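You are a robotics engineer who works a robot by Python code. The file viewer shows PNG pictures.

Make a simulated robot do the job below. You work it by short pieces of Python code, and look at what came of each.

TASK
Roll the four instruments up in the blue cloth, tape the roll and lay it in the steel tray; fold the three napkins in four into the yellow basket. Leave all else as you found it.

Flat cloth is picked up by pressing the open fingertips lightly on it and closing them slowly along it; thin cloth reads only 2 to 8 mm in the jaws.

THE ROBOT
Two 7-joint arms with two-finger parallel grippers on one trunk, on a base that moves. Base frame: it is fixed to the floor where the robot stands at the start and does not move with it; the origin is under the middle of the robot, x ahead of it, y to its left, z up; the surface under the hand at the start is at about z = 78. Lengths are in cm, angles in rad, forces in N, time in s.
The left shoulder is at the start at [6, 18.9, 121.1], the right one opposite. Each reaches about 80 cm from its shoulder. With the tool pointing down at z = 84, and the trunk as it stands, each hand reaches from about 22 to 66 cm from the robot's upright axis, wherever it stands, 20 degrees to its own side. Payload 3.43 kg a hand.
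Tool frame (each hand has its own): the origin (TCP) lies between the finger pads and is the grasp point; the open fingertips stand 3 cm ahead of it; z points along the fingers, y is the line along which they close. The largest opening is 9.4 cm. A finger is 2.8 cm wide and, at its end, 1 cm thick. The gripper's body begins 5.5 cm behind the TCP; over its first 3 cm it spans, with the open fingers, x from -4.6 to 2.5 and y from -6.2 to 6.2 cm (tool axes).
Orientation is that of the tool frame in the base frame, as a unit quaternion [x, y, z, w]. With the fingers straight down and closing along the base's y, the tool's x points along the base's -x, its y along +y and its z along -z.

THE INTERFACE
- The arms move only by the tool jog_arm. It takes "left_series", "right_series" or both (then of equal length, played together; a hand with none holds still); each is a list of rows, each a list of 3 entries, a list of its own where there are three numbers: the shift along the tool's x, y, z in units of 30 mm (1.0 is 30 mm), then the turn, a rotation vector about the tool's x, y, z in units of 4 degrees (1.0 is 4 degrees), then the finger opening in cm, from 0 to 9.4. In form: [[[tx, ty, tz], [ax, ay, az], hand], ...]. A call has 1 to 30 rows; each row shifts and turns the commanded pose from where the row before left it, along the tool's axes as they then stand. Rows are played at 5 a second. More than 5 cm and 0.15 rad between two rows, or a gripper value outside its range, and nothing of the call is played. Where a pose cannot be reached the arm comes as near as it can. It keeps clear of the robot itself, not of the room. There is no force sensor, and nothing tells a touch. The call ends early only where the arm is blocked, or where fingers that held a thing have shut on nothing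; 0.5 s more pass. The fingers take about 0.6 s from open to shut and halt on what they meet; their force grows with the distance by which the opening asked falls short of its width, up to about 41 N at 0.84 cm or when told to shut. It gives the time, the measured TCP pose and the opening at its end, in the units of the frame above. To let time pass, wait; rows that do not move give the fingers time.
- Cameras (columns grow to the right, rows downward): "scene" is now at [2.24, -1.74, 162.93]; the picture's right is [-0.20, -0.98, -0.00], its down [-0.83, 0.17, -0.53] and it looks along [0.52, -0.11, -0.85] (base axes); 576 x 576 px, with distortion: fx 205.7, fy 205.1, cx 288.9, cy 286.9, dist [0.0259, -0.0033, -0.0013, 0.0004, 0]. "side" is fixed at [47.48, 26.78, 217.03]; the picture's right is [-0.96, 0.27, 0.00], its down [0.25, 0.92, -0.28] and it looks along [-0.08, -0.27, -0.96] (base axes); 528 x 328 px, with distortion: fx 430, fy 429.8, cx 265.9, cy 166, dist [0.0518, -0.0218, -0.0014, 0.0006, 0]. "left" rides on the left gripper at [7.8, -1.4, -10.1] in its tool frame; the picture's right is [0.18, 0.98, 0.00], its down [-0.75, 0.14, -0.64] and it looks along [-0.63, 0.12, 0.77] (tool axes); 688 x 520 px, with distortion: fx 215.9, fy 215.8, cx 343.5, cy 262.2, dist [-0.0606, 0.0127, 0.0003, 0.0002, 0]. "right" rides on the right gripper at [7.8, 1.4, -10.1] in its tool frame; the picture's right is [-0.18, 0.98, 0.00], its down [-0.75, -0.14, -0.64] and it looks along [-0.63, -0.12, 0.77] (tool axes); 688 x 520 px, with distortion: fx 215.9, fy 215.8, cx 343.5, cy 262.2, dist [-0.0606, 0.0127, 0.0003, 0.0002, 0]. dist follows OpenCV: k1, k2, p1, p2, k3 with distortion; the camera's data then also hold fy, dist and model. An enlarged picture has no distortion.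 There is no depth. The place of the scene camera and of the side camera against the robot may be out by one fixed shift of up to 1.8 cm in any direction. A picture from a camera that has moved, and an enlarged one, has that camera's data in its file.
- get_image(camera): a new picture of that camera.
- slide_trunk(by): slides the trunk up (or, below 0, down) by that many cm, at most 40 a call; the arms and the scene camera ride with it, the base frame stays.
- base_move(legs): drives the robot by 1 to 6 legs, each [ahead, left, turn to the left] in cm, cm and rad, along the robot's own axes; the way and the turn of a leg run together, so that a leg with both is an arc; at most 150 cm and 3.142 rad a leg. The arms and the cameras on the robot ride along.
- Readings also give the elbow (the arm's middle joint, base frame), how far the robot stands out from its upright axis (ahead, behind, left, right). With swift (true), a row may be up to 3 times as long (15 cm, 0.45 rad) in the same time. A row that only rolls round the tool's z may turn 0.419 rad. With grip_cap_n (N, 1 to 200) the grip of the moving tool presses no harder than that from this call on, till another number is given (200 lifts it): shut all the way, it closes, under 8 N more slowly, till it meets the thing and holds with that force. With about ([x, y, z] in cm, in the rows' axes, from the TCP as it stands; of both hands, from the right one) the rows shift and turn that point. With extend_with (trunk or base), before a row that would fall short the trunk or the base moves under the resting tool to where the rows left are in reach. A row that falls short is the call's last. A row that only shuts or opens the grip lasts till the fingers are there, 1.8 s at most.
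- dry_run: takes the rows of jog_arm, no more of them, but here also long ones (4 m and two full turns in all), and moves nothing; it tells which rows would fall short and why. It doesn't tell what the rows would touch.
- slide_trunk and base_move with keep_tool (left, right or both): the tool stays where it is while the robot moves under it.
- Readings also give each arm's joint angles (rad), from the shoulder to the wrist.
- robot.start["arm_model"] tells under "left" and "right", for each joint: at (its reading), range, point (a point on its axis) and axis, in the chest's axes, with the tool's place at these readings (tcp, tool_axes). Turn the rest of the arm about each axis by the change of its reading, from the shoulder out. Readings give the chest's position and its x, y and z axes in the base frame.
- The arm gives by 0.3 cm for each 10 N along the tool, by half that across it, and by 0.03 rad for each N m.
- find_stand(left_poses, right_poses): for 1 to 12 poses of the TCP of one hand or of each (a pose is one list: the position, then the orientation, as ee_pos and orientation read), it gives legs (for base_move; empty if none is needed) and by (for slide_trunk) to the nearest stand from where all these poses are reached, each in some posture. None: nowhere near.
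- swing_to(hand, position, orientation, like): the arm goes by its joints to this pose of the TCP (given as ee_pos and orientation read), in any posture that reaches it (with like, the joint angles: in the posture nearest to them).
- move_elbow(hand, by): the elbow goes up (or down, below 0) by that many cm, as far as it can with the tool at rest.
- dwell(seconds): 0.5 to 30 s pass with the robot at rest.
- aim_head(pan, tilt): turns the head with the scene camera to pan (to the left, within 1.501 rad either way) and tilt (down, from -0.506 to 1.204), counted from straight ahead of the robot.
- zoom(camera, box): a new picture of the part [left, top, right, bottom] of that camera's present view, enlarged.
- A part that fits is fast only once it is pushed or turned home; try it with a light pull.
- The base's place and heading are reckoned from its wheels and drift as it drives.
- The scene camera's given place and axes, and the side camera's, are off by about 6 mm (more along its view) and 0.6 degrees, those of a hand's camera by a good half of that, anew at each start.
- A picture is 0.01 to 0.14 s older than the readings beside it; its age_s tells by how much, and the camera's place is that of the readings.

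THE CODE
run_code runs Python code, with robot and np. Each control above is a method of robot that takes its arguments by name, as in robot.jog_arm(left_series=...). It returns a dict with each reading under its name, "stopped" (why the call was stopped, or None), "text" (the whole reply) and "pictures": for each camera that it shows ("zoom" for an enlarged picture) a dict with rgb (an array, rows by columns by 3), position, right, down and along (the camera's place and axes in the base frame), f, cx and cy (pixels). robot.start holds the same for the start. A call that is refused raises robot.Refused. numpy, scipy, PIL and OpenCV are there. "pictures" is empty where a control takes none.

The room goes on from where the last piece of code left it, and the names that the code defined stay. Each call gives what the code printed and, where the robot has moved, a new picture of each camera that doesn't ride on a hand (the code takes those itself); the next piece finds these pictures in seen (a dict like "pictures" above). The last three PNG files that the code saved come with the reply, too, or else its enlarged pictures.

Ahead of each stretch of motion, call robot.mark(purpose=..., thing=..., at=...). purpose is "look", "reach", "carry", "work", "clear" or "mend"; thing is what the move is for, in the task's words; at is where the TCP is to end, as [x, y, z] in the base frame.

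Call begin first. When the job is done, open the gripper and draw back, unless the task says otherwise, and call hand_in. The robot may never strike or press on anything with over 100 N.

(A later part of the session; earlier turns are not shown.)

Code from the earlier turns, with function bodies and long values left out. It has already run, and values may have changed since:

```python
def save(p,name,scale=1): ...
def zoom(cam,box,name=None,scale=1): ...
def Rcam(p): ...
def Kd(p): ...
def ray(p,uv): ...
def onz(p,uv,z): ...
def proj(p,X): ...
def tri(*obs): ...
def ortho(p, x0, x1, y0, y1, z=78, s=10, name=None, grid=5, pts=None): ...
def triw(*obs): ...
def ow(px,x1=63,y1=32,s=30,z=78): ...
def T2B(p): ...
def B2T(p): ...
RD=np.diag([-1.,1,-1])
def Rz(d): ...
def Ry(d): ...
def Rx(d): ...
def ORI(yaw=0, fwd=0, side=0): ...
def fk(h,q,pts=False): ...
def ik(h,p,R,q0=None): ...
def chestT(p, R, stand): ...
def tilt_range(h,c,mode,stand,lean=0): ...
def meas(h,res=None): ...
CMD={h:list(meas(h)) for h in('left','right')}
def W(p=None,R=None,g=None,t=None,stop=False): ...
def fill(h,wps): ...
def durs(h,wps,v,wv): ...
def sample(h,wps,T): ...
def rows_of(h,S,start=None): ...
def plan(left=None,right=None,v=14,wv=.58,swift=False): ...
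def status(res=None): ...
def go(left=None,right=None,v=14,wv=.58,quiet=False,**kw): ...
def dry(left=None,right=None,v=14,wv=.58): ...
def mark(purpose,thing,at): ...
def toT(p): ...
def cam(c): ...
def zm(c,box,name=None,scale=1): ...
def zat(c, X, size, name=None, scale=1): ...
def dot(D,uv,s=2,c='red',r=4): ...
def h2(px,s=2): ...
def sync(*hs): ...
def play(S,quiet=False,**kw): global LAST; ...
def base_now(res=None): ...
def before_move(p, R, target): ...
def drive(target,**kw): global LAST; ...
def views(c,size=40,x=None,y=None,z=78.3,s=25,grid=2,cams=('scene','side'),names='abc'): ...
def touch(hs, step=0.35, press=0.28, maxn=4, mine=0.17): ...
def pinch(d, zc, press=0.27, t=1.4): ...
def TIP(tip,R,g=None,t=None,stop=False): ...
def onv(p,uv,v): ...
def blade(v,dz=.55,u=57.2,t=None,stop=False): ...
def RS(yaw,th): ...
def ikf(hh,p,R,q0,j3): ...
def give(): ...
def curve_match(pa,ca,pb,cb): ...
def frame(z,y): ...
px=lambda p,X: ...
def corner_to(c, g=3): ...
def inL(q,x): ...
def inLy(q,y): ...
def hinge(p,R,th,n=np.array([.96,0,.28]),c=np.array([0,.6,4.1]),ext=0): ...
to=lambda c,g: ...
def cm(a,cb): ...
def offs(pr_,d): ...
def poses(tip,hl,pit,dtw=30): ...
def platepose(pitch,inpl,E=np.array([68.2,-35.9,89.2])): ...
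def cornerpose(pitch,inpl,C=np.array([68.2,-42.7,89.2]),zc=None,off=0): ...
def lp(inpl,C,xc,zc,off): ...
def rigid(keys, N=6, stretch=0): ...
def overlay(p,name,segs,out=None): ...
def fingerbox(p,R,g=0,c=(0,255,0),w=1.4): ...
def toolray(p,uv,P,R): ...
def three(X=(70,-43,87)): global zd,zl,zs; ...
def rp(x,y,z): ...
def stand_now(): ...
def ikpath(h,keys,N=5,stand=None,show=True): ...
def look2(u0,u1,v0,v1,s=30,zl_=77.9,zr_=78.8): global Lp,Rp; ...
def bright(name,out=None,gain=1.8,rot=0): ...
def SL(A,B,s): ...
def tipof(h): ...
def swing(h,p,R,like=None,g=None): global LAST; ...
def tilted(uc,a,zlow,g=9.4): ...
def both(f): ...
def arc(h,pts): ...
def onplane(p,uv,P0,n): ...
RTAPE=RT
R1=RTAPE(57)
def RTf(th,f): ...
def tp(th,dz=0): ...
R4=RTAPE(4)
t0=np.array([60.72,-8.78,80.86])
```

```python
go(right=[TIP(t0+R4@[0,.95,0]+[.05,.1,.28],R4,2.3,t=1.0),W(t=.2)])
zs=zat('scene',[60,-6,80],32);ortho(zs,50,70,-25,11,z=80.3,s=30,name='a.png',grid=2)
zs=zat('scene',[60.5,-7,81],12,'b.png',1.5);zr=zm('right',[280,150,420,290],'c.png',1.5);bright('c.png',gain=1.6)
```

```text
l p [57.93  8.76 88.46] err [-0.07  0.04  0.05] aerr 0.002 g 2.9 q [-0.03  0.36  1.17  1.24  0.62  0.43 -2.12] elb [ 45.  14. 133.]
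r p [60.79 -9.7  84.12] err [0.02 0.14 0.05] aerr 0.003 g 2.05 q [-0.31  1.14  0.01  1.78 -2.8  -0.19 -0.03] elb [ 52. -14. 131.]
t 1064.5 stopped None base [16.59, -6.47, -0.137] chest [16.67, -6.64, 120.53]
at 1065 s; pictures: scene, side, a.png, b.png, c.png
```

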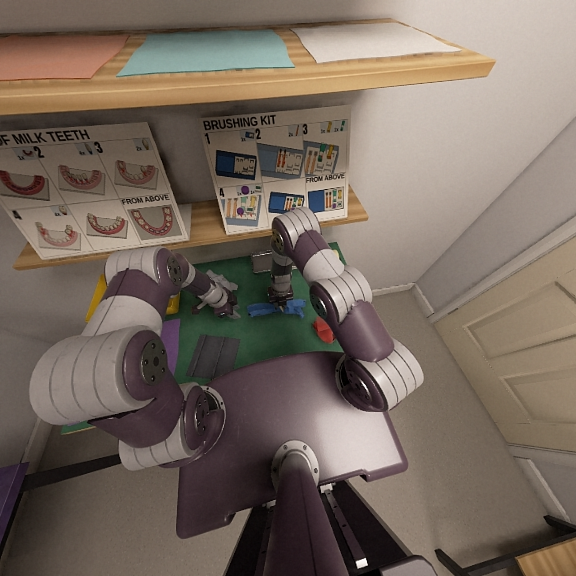

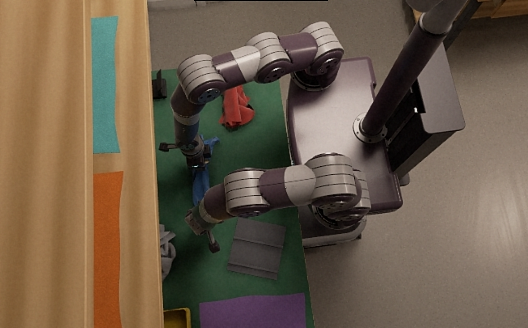

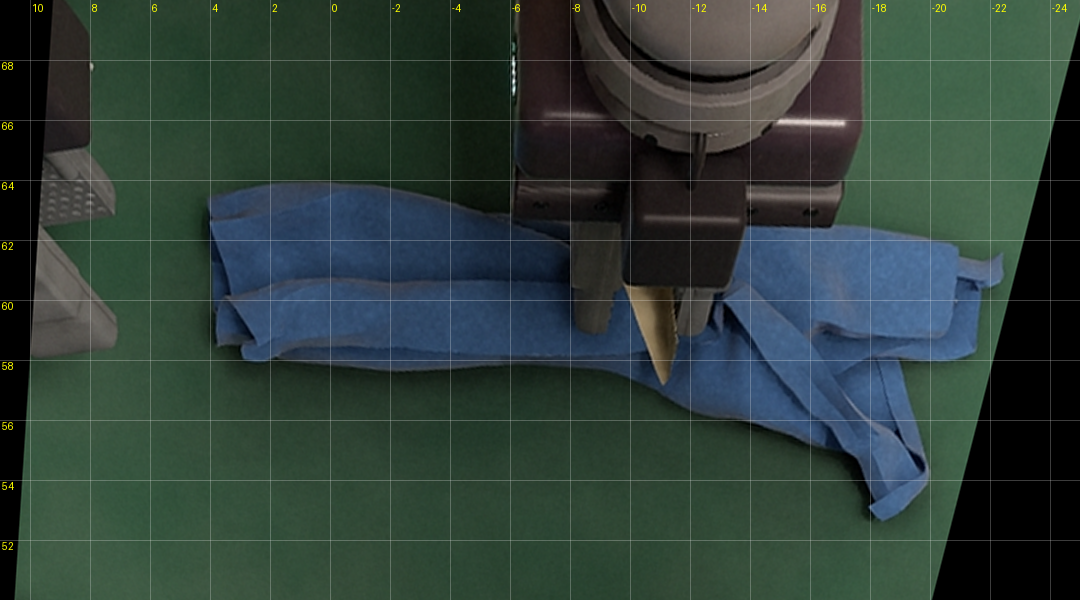

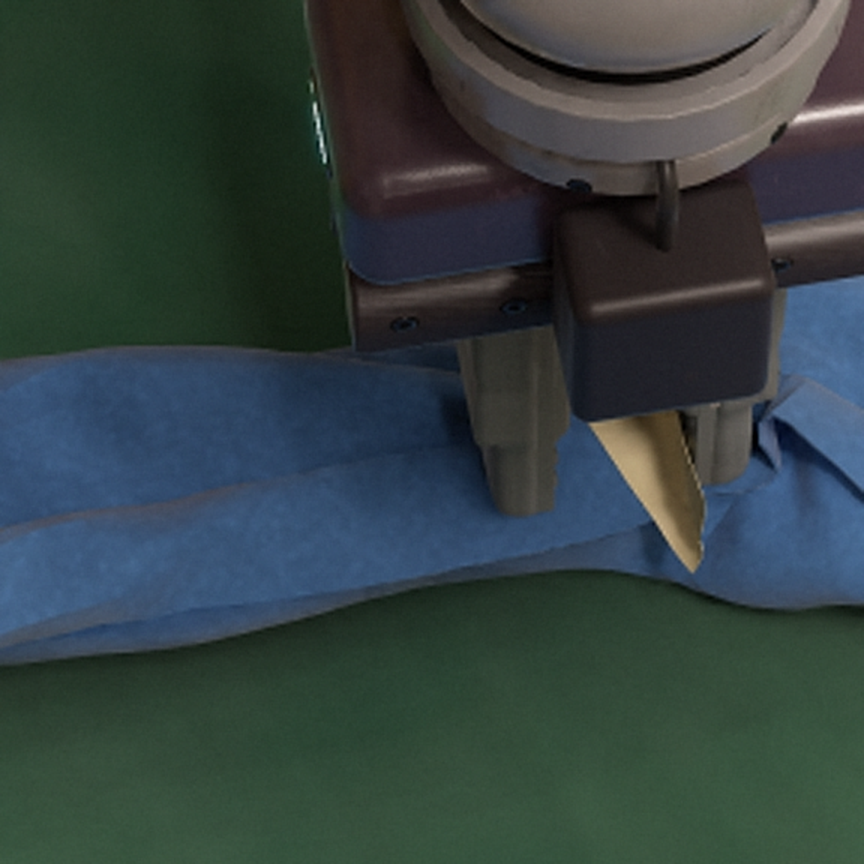

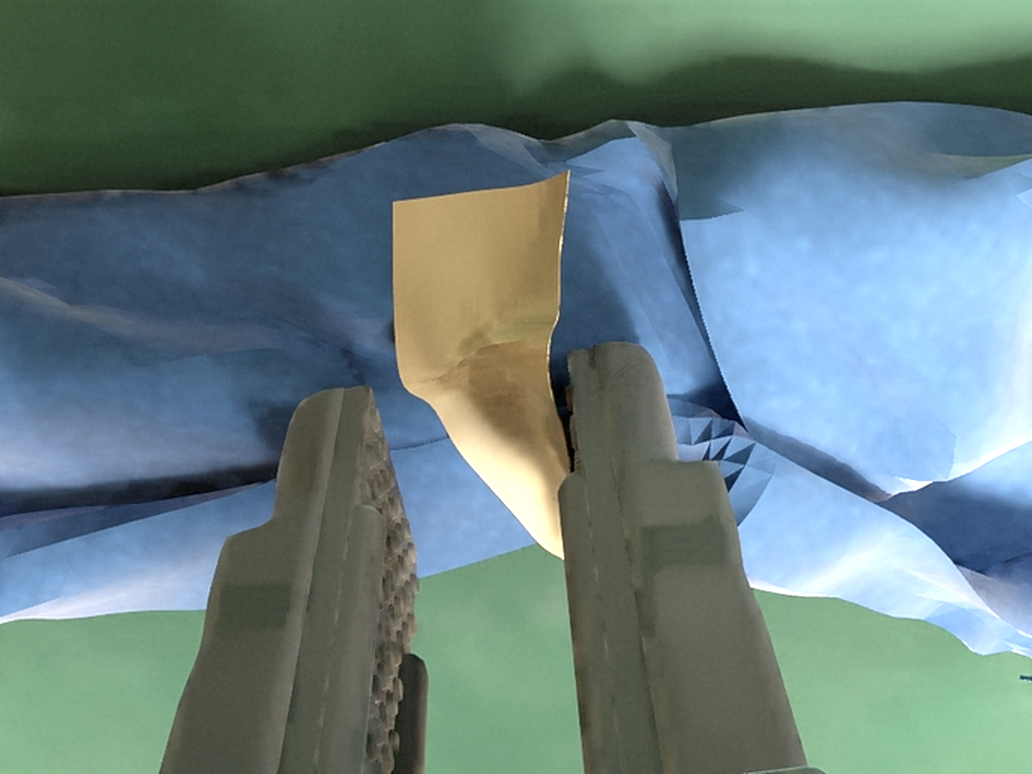

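```python
RLq=ORI(-90,0,-8)
zl=zat('left',[60,3,79.5],9,'a.png',1.5);bright('a.png',gain=1.5)
mark('mend','blue cloth roll',[59.3,3.6,82])
go(left=[TIP([59.2,3.9,82.2],RLq,0.3,t=1.0),TIP([59.2,3.2,79.9],RLq,t=.8)],quiet=True)
for z in (79.4,79.0,78.65,78.35):
    e=meas('left')[0]-CMD['left'][0];print(z,e.round(2))
    if e[2]>.17:break
    go(left=[TIP([59.2,3.2,z],RLq,t=.4)],quiet=True)
status()
zs=zat('scene',[60,-6,80],32);ortho(zs,50,70,-25,11,z=80.3,s=30,name='b.png',grid=2)
```

```text
79.4 [-0.09  0.05  0.02]
79.0 [-0.01  0.04  0.05]
78.65 [-0.11  0.05 -0.  ]
78.35 [-0.08  0.02  0.02]
l p [59.1   3.62 81.39] err [-0.1   0.    0.07] aerr 0.003 g 0.26 q [-0.22  0.7   1.04  1.1   0.48  0.3  -1.81] elb [ 48.   9. 127.]
r p [60.81 -9.64 84.14] err [0.04 0.19 0.07] aerr 0.003 g 2.34 q [-0.31  1.14  0.01  1.78 -2.8  -0.2  -0.02] elb [ 52. -14. 130.]
t 1070.5 stopped None base [16.59, -6.47, -0.137] chest [16.66, -6.65, 120.54]
at 1071 s; pictures: scene, side, a.png, b.png
```

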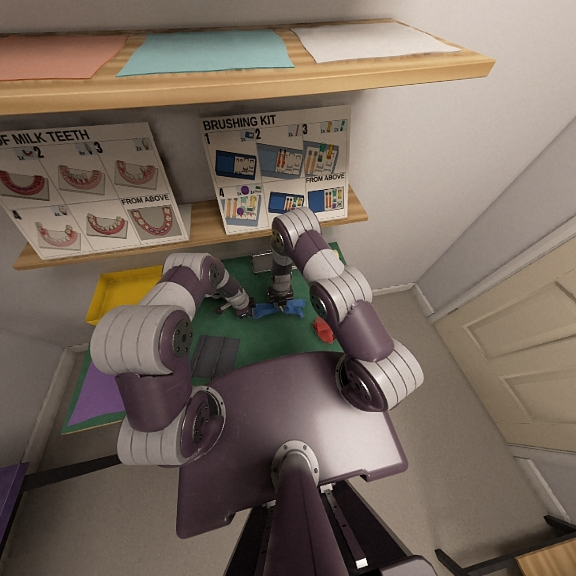

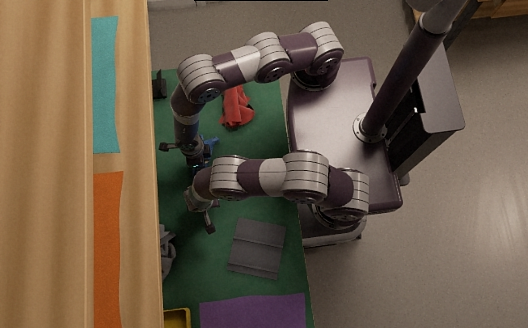

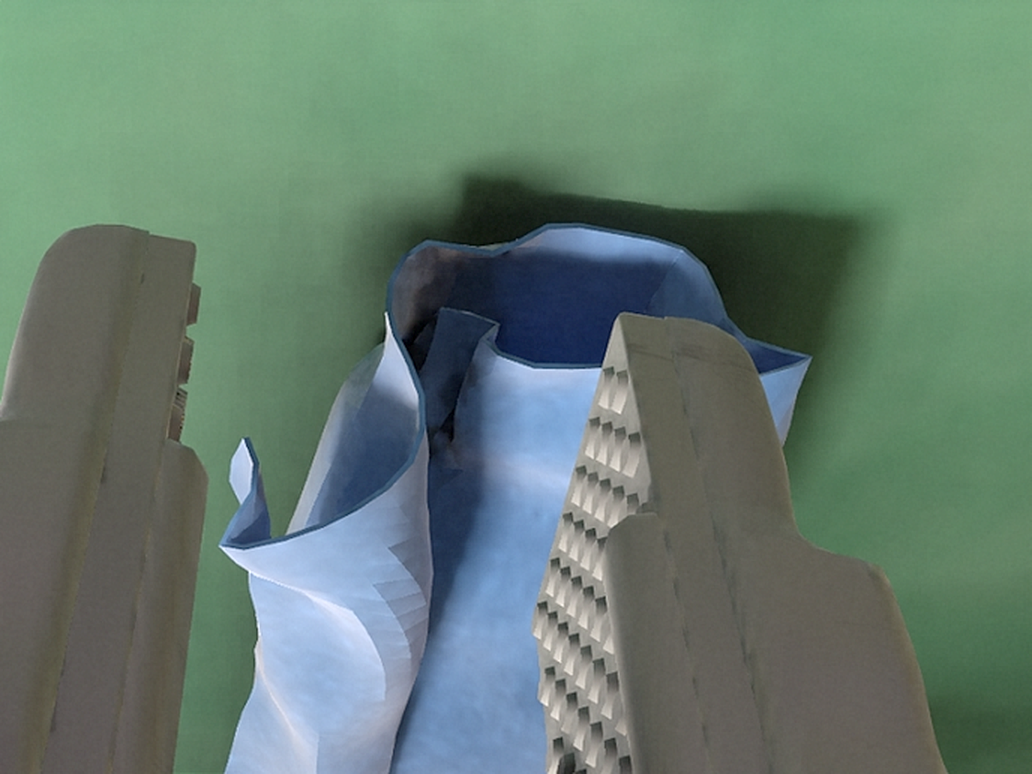

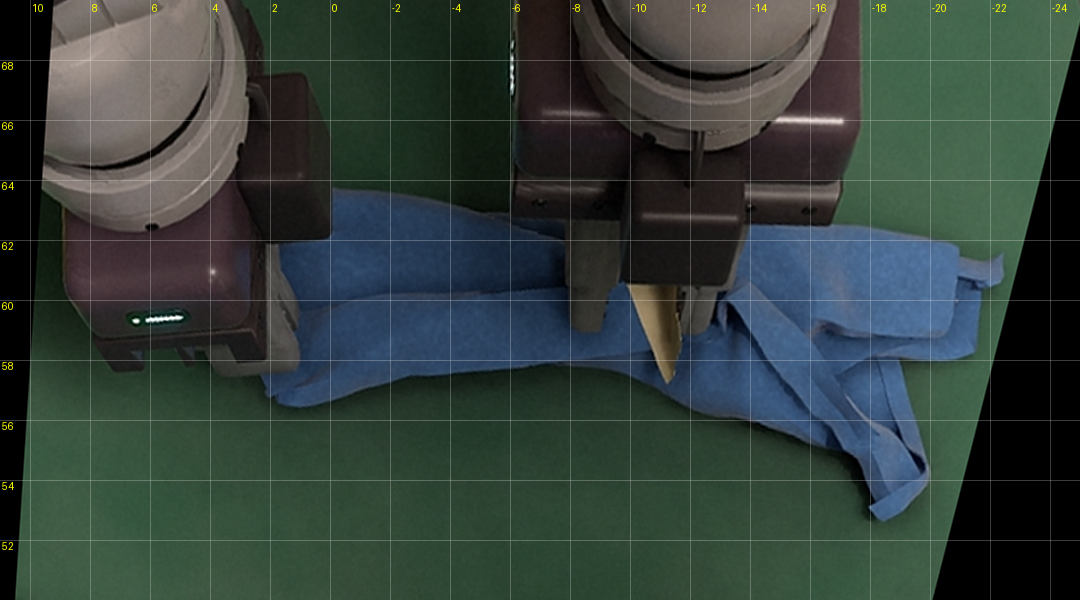

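```python
go(left=[TIP([59.2,3.2,77.98],RLq,t=.6)],quiet=True);print((meas('left')[0]-CMD['left'][0]).round(2))
tr=tipof('right')
mark('work','tape',tr+[0,-1.9,3.6])
go(right=[TIP(tr+[0,0,.55],R4,t=.6),TIP(tr+[-.1,-1.3,.65],RTAPE(4.5),t=1.2)])
zs=zat('scene',[60.5,-9,81],12,'b.png',1.5);zr=zm('right',[280,150,420,290],'c.png',1.5);bright('c.png',gain=1.6)
```

```text
[-0.03  0.05  0.09]
l p [59.17  3.66 81.01] err [-0.03  0.04  0.06] aerr 0.004 g 0.26 q [-0.22  0.71  1.04  1.09  0.48  0.3  -1.82] elb [ 48.   9. 126.]
r p [ 60.7  -11.02  84.66] err [ 0.03  0.14 -0.05] aerr 0.005 g 2.28 q [-0.28  1.11  0.03  1.8  -2.74 -0.19 -0.11] elb [ 52. -15. 131.]
t 1075.3 stopped None base [16.59, -6.47, -0.137] chest [16.68, -6.68, 120.53]
at 1075 s; pictures: scene, side, b.png, c.png
```

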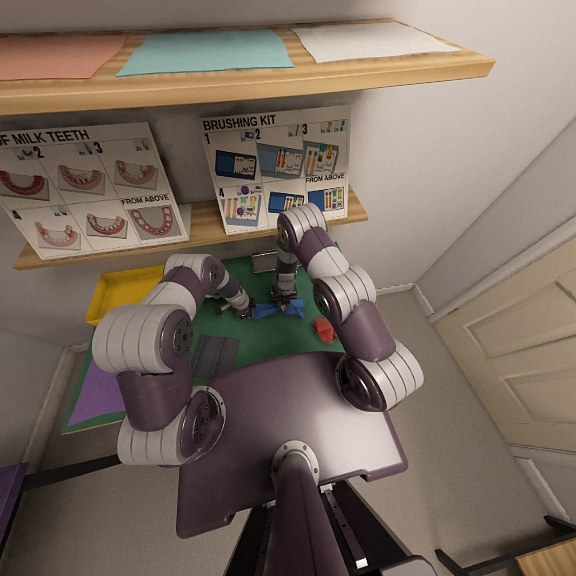

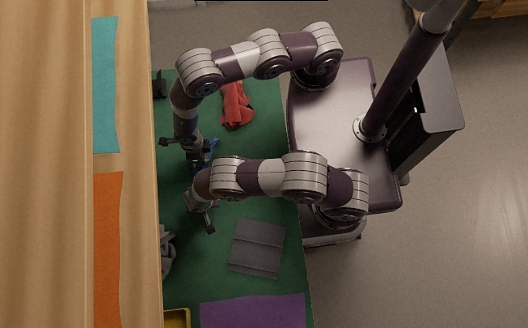

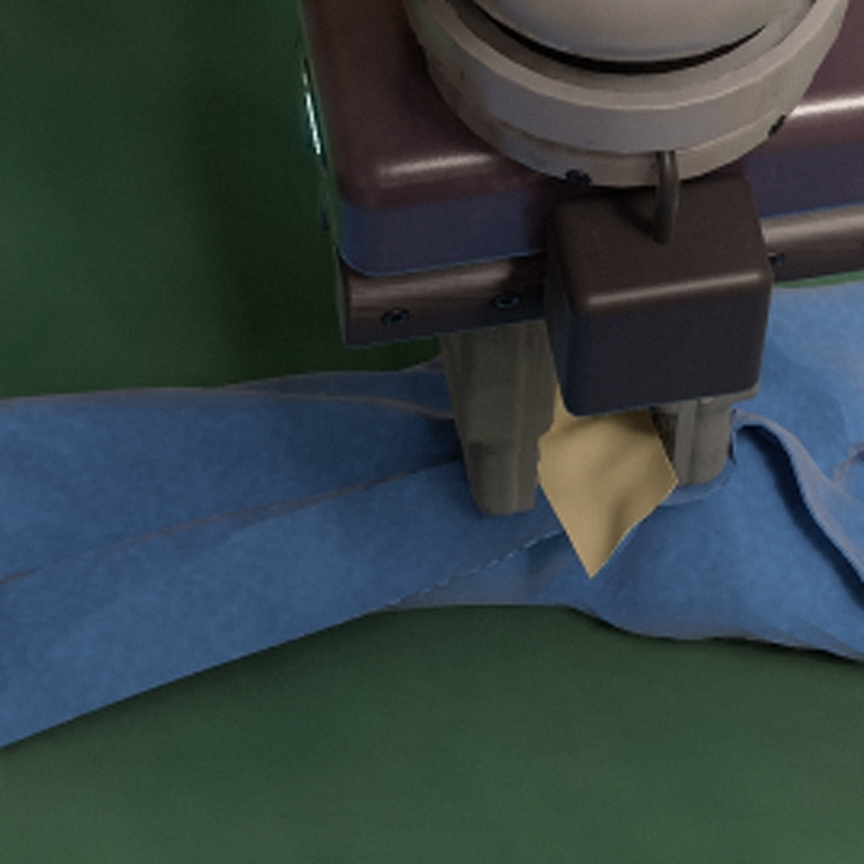

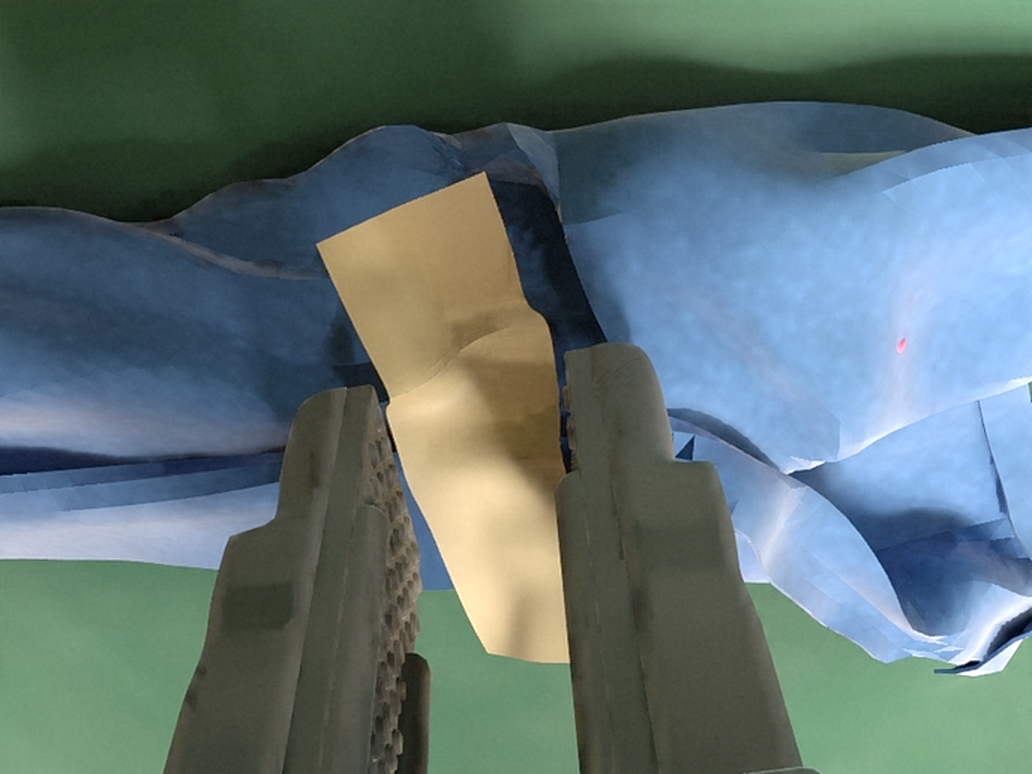

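```python
tr=tipof('right')
go(right=[TIP(tr+[-.15,-1.4,0.05],RTAPE(4.5),t=1.2)])
zs=zat('scene',[60.5,-10,81],12,'b.png',1.5);zr=zm('right',[280,150,420,290],'c.png',1.5);bright('c.png',gain=1.6)
```

```text
l p [59.17  3.65 81.01] err [-0.03  0.03  0.06] aerr 0.004 g 0.26 q [-0.22  0.71  1.04  1.09  0.48  0.3  -1.81] elb [ 48.   9. 126.]
r p [ 60.52 -12.48  84.73] err [-0.    0.08 -0.03] aerr 0.004 g 2.24 q [-0.24  1.09  0.05  1.82 -2.72 -0.18 -0.18] elb [ 52. -16. 131.]
t 1077.1 stopped None base [16.59, -6.47, -0.137] chest [16.65, -6.69, 120.52]
at 1077 s; pictures: scene, side, b.png, c.png
```

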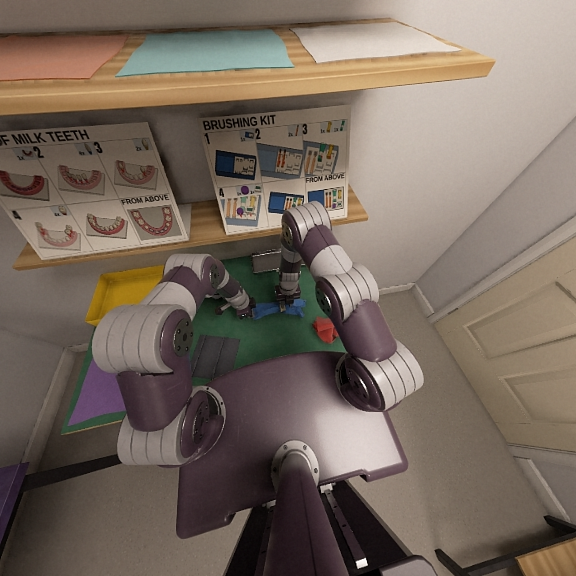

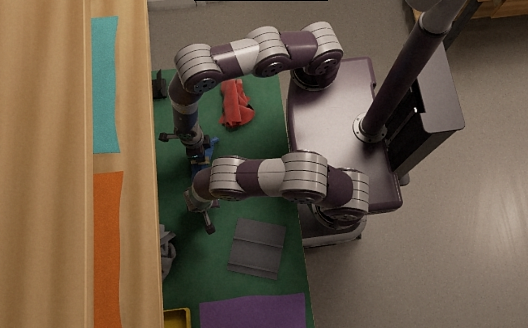

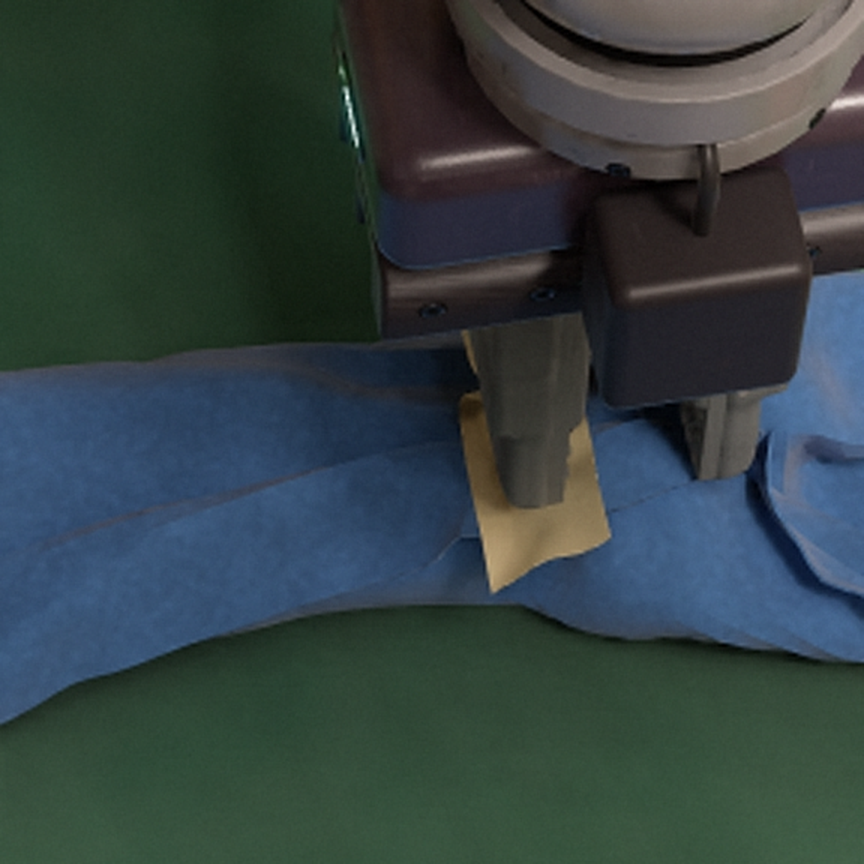

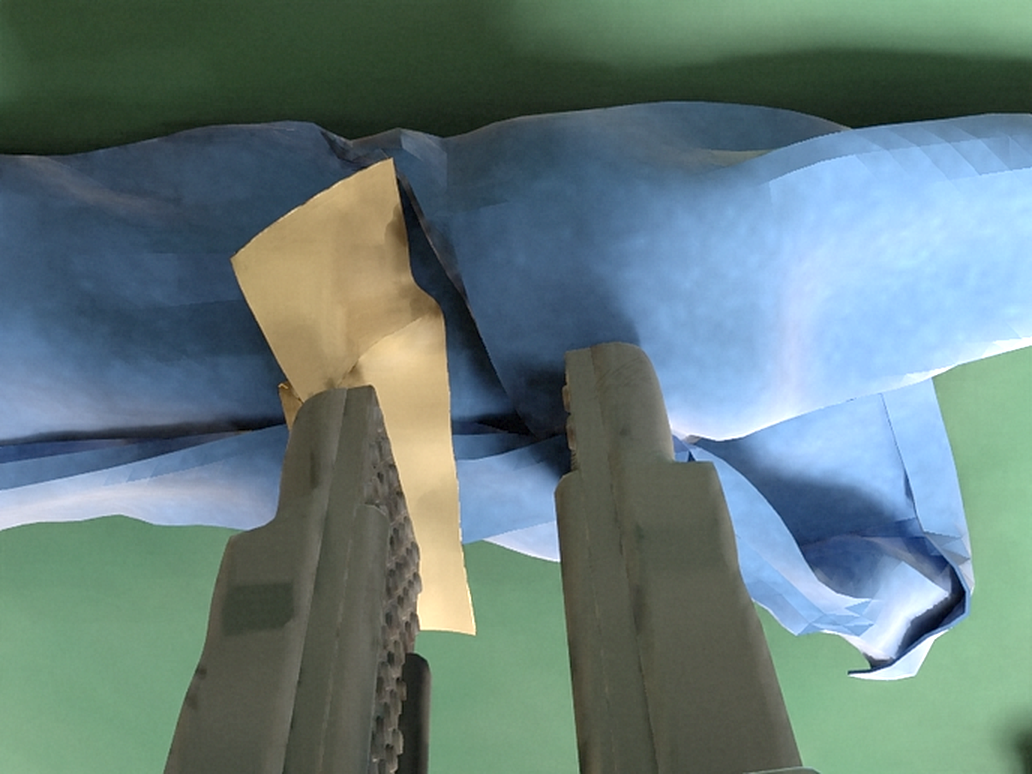

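```python
R5=RTAPE(4.5)
def presses(h,uv,R,zs_,lim=.17):
    for z in zs_:
        go(**{h:[TIP([uv[0],uv[1],z],R,t=.4)]},quiet=True)
        e=meas(h)[0]-CMD[h][0];print(z,e.round(2))
        if e[2]>lim:break
mark('work','tape',[60.1,-10.9,84])
go(right=[TIP([60.4,-11.9,82.6],R5,t=.4),TIP([60.1,-10.65,82.5],R5,0,t=.8),TIP([60.1,-10.65,81.3],R5,t=.6)],quiet=True)
presses('right',(60.1,-10.65),R5,(81.0,80.8,80.6,80.4))
go(right=[W(t=.4),TIP([60.1,-10.65,82.2],R5,t=.6),TIP([62.0,-10.4,82.3],R5,t=.6)],quiet=True)
zs=zat('scene',[60.5,-10,81],12,'a.png',1.5);zr=zm('right',[280,150,420,290],'b.png',1.5);bright('b.png',gain=1.6)
```

```text
81.0 [-0.    0.05  0.07]
80.8 [-0.02  0.05  0.24]
at 1083 s; pictures: scene, side, a.png, b.png
```

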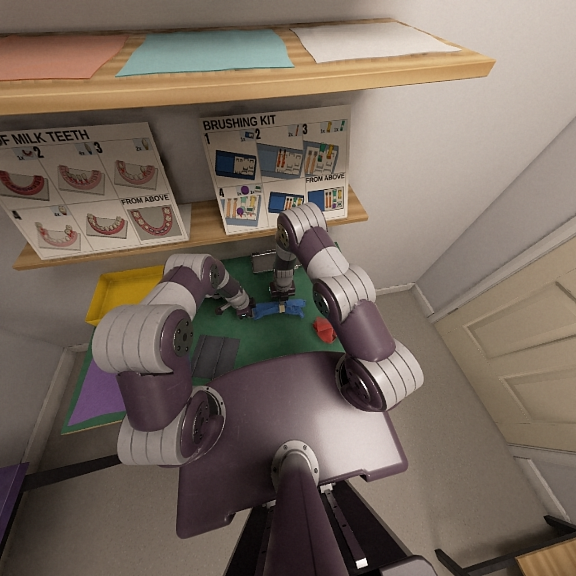

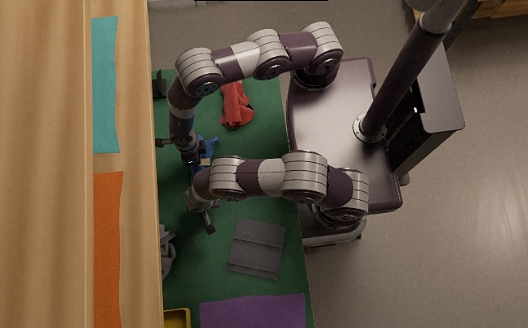

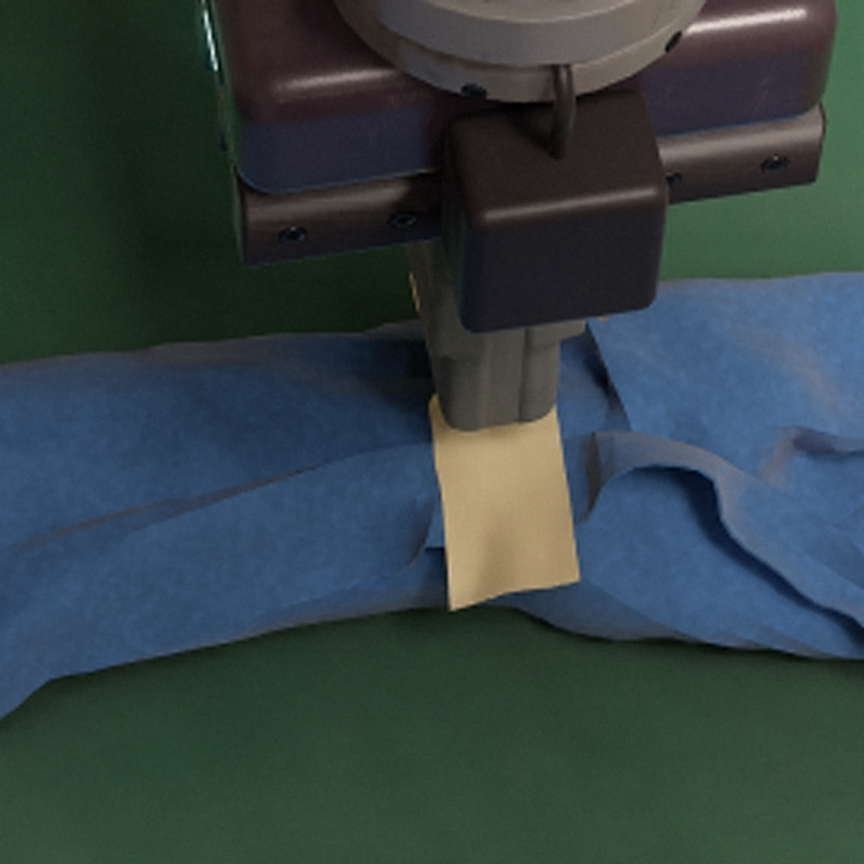

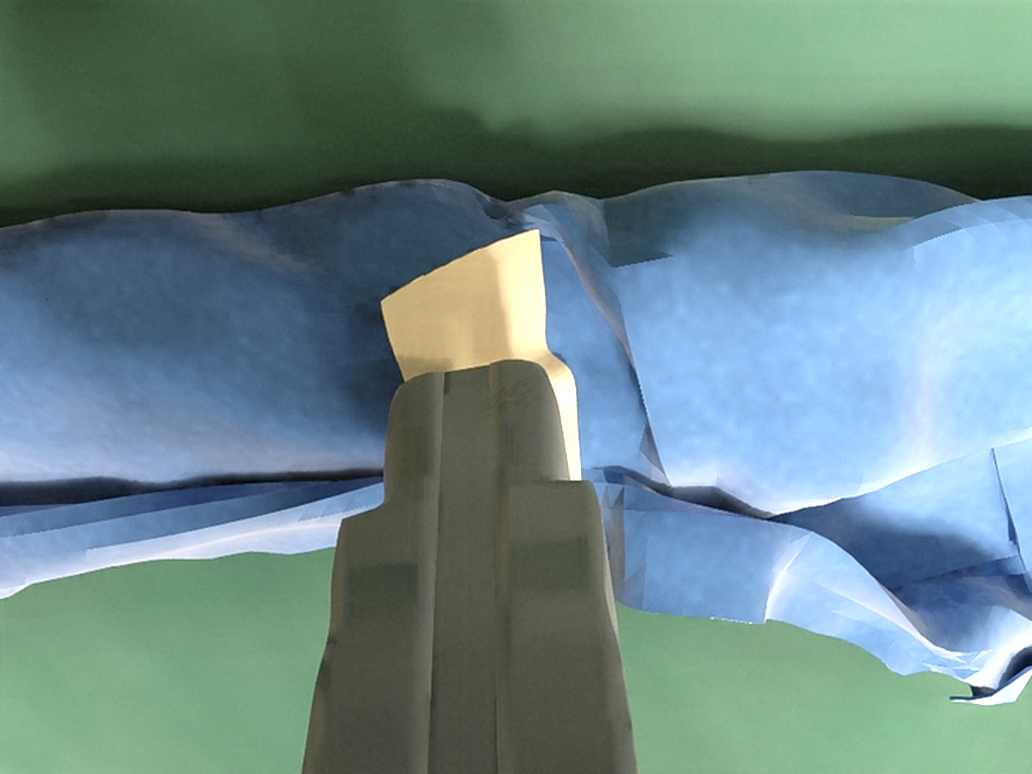

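```python
go(right=[TIP([62.6,-10.3,81.2],R5,t=.6)],quiet=True)
presses('right',(62.6,-10.3),R5,(80.8,80.5,80.25,80.0,79.7,79.4))
go(right=[W(t=.4),TIP([62.5,-10.3,82.4],R5,t=.6),TIP([57.6,-10.65,82.6],R5,t=.8),TIP([57.5,-10.65,81.0],R5,t=.6)],quiet=True)
zr=zm('right',[280,150,420,290],'a.png',1.5);bright('a.png',gain=1.6)
presses('right',(57.5,-10.65),R5,(80.6,80.25,79.9,79.6))
go(right=[W(t=.2),TIP([57.3,-10.65,83],R5,t=.8)],quiet=True)
zr=zm('right',[280,120,420,290],'b.png',1.5);bright('b.png',gain=1.6)
zl=zat('left',[60,-10,80.5],8,'c.png',1.5)
```

```text
80.8 [0.01 0.05 0.03]
80.5 [0.02 0.02 0.05]
80.25 [-0.01 -0.02 -0.07]
80.0 [-0.02  0.06  0.05]
79.7 [-0.03  0.05  0.16]
79.4 [-0.    0.05  0.41]
80.6 [ 0.    0.07 -0.02]
80.25 [0.01 0.07 0.03]
79.9 [0.06 0.08 0.01]
79.6 [0.07 0.06 0.17]
at 1096 s; pictures: scene, side, a.png, b.png, c.png
```

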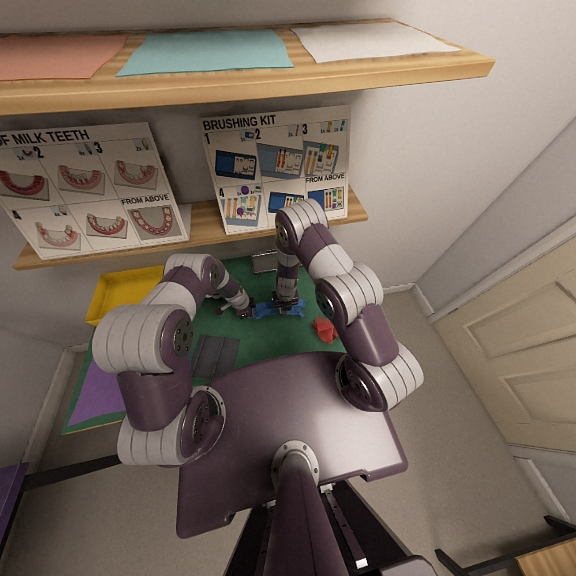

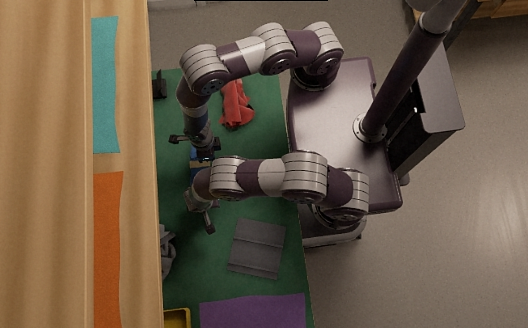

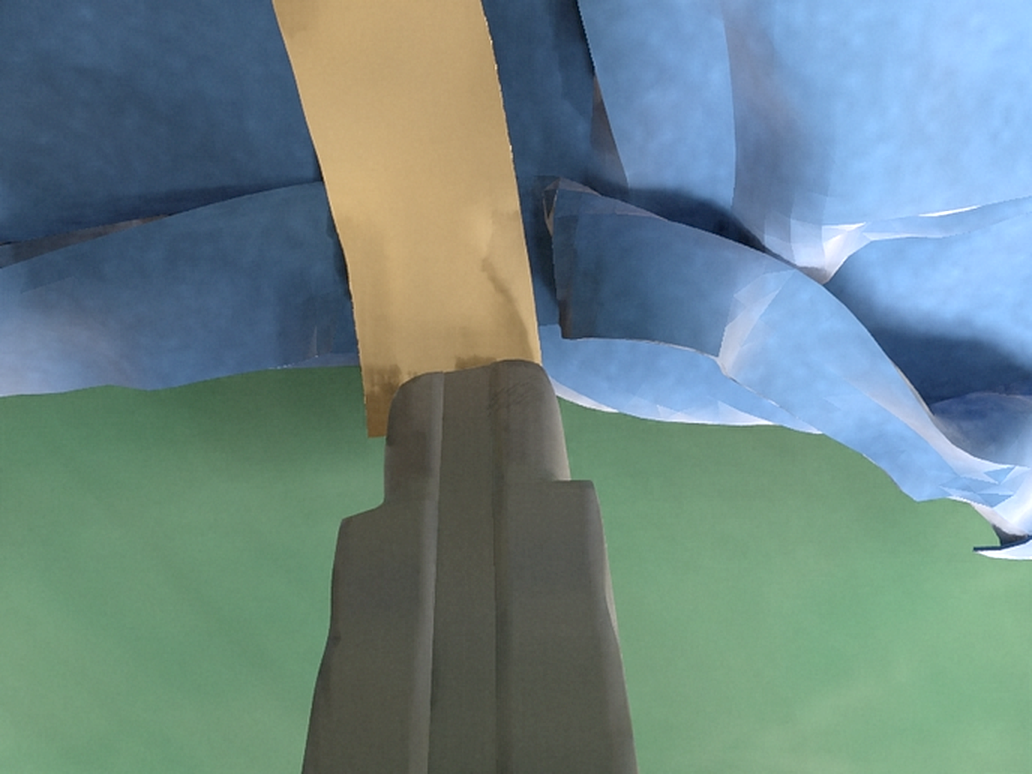

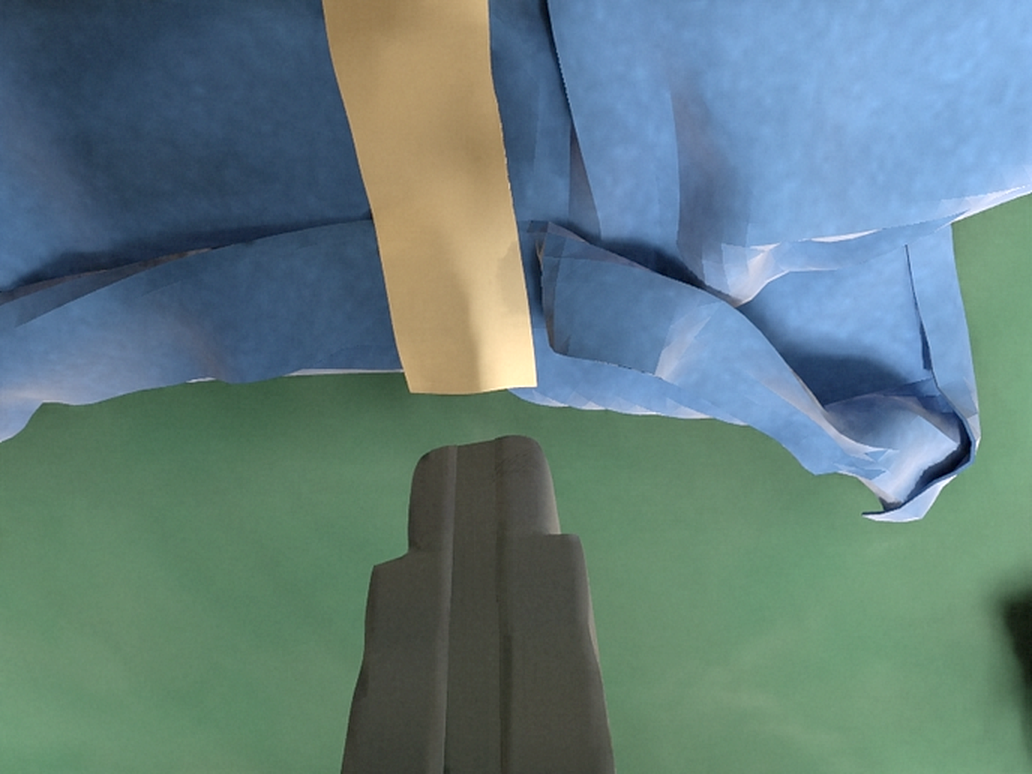

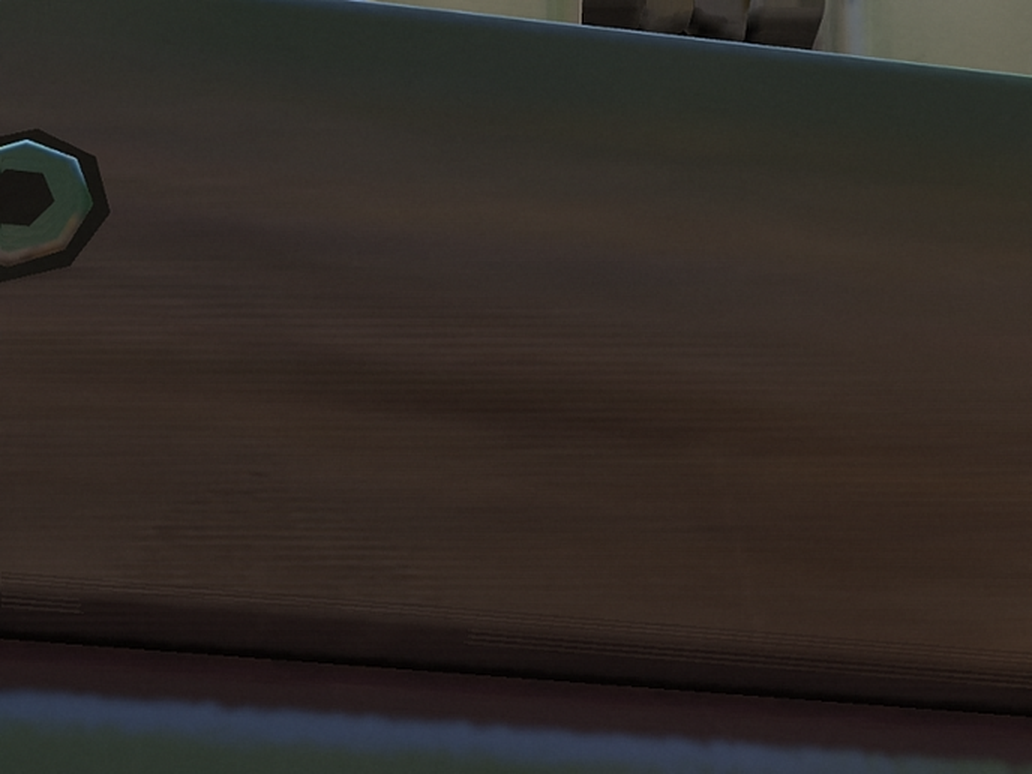

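```python
mark('mend','blue cloth',[54,-18,86])
wr=[TIP([56.5,-12.5,86],Ry(-12)@Rx(12)@Rz(170)@RD,2.9,t=.8),TIP([55,-15,86.5],ORI(140,20,9),t=.8),TIP([54,-17,86],ORI(110,18,1),t=.8),TIP([54,-17.5,84.5],ORI(90,0,0),t=1.0)]
wl=[TIP([59.2,3.4,81],RLq,t=.8),TIP([58.5,4.5,83.5],ORI(-90,0,-3),2.9,t=.8),W(t=.8),W(t=1.0)]
ikpath('right',[(w['p'],w['R']) for w in wr],2)
r_=dry(left=wl,right=wr)
```

```text
r [ 56.6 -12.   87.4] [-0.25  0.47  0.97  1.49 -2.12 -0.14 -0.69] 0.0
r [ 55.9 -13.1  88.9] [-0.19  0.11  1.44  1.29 -1.91 -0.18 -0.86] 0.0
r [ 54.9 -14.3  89.1] [-0.18 -0.06  1.62  1.27 -1.53 -0.14 -0.97] 0.0
r [ 54.  -15.4  89.3] [-0.19 -0.1   1.62  1.38 -0.55 -0.16 -1.66] 0.0
r [ 53.5 -16.2  89.1] [-0.21 -0.1   1.62  1.39 -0.07 -0.11 -1.88] 0.0
r [ 53.1 -17.   88.9] [-0.23  0.05  1.42  1.53  0.32 -0.17 -2.01] 0.0
r [ 53.5 -17.3  88.2] [-0.21  0.37  1.01  1.67  0.53 -0.07 -2.06] 0.0
r [ 54.  -17.5  87.5] [-0.17  0.47  0.92  1.58  0.01  0.17 -1.4 ] 0.0
18 rows; every row is in reach
at 1096 s; pictures: scene, side
```

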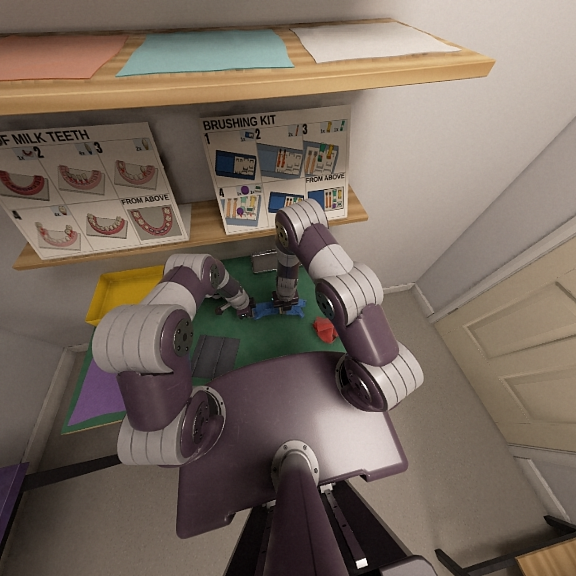

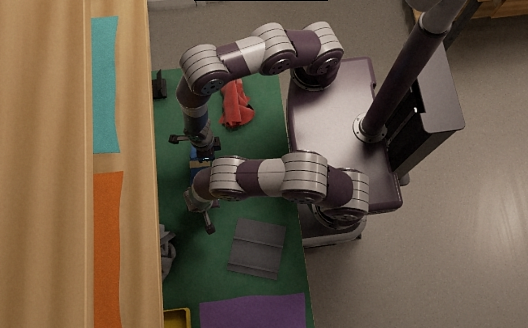

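```python
go(left=wl,right=wr)
zs=zat('scene',[60,-7,80],32);ortho(zs,48,68,-25,11,z=79.5,s=30,name='a.png',grid=2)
Rp=cam('right');ortho(Rp,48,66,-24,-6,z=79.0,s=45,name='b.png',grid=1)
zat('left',[59,2,79],11,'c.png',1.5)
```

```text
l p [58.39  4.68 86.59] err [-0.11  0.02  0.09] aerr 0.007 g 2.87 q [-0.24  0.57  0.92  1.35  0.19  0.29 -1.51] elb [ 47.   9. 132.]
r p [ 53.99 -17.49  87.48] err [-0.01  0.01 -0.02] aerr 0.004 g 2.9 q [-0.18  0.86  0.25  2.04  0.86  0.   -2.24] elb [ 50. -18. 135.]
t 1100.1 stopped None base [16.59, -6.47, -0.137] chest [16.61, -6.68, 120.76]
at 1100 s; pictures: scene, side, a.png, b.png, c.png
```

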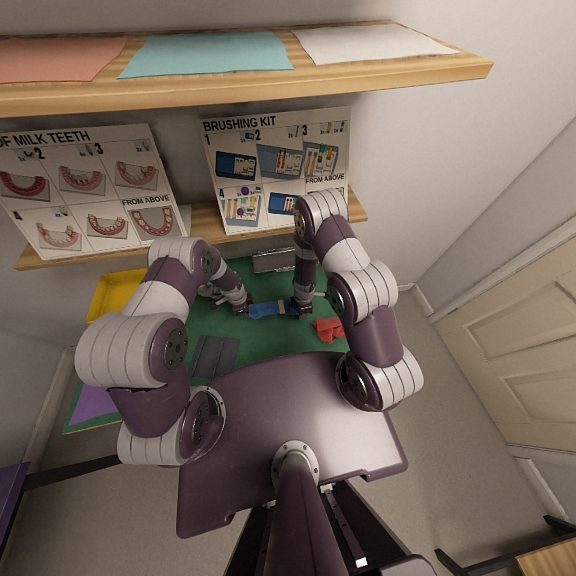

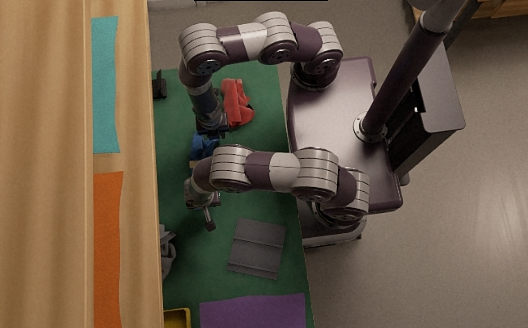

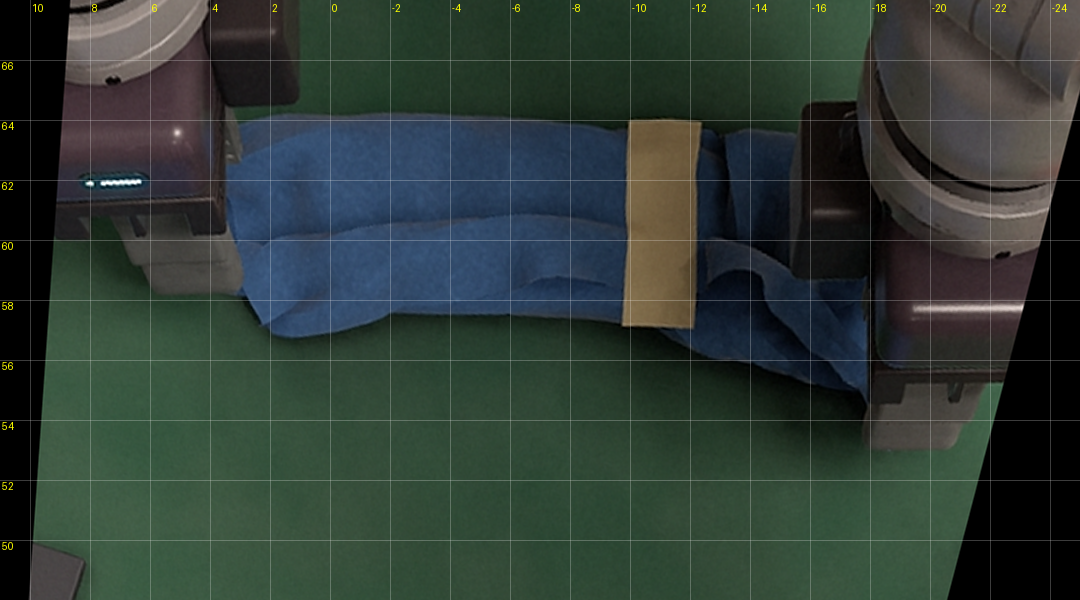

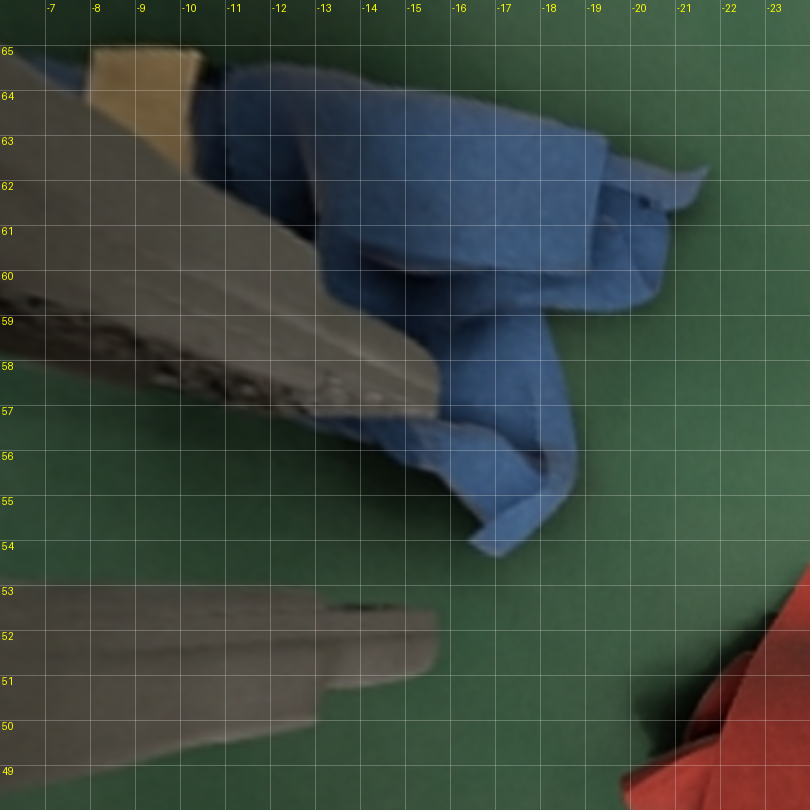

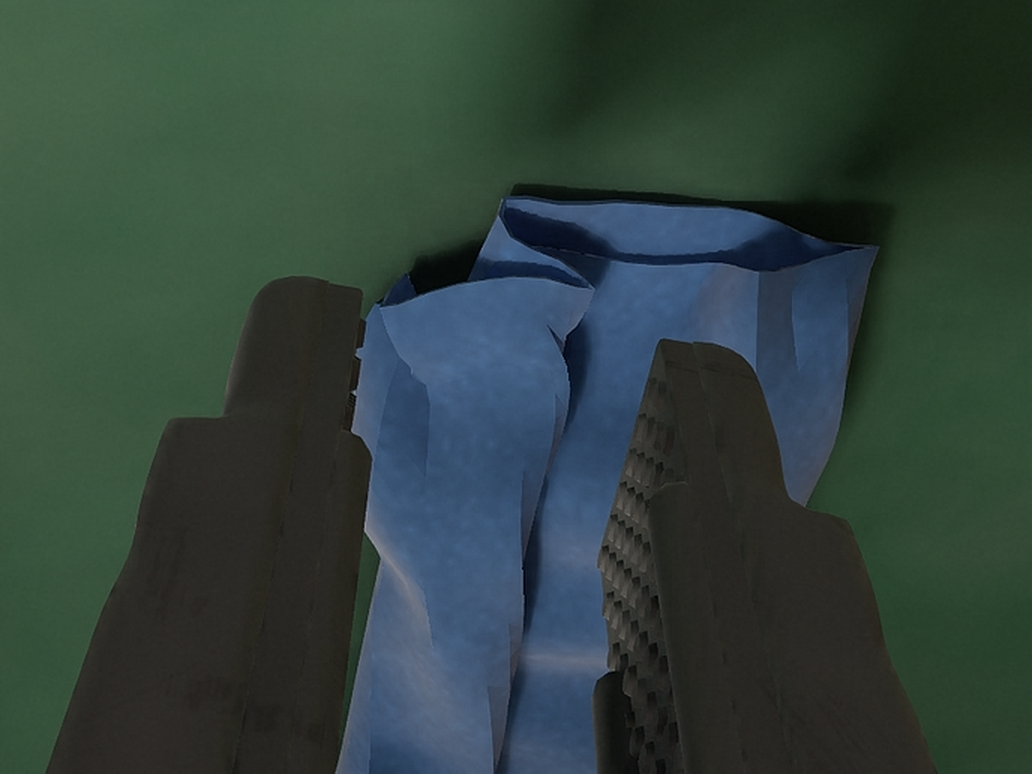

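```python
Lp=cam('left');zl=zat('left',[59,2,79],11)
zs=zat('scene',[59,1,79],12,'a.png',1.5)
pl,Rl,gl=meas('left');print([(px(zs,pl+Rl@[x,-(gl/2+1.1),3])*.75).round() for x in(1.3,-1.3)])
for z in (78.5,79.3,80):
    print(z,[onz(zl,h2(q,1.5),z).round(1).tolist() for q in[(380,305),(410,275),(590,288),(505,200),(878,247),(365,530)]])
```

```text
[array([123., 544.]), array([275., 512.])]
78.5 [[56.9, 2.7, 78.5], [57.3, 3.3, 78.5], [59.8, 3.5, 78.5], [58.4, 4.6, 78.5], [63.5, 4.9, 78.5], [57.2, -1.4, 78.5]]
79.3 [[56.9, 3.2, 79.3], [57.3, 3.7, 79.3], [59.7, 3.9, 79.3], [58.3, 5.0, 79.3], [63.2, 5.2, 79.3], [57.2, -0.7, 79.3]]
80 [[56.9, 3.6, 80.0], [57.3, 4.1, 80.0], [59.6, 4.3, 80.0], [58.3, 5.3, 80.0], [63.0, 5.5, 80.0], [57.2, -0.2, 80.0]]
at 1100 s; pictures: a.png
```

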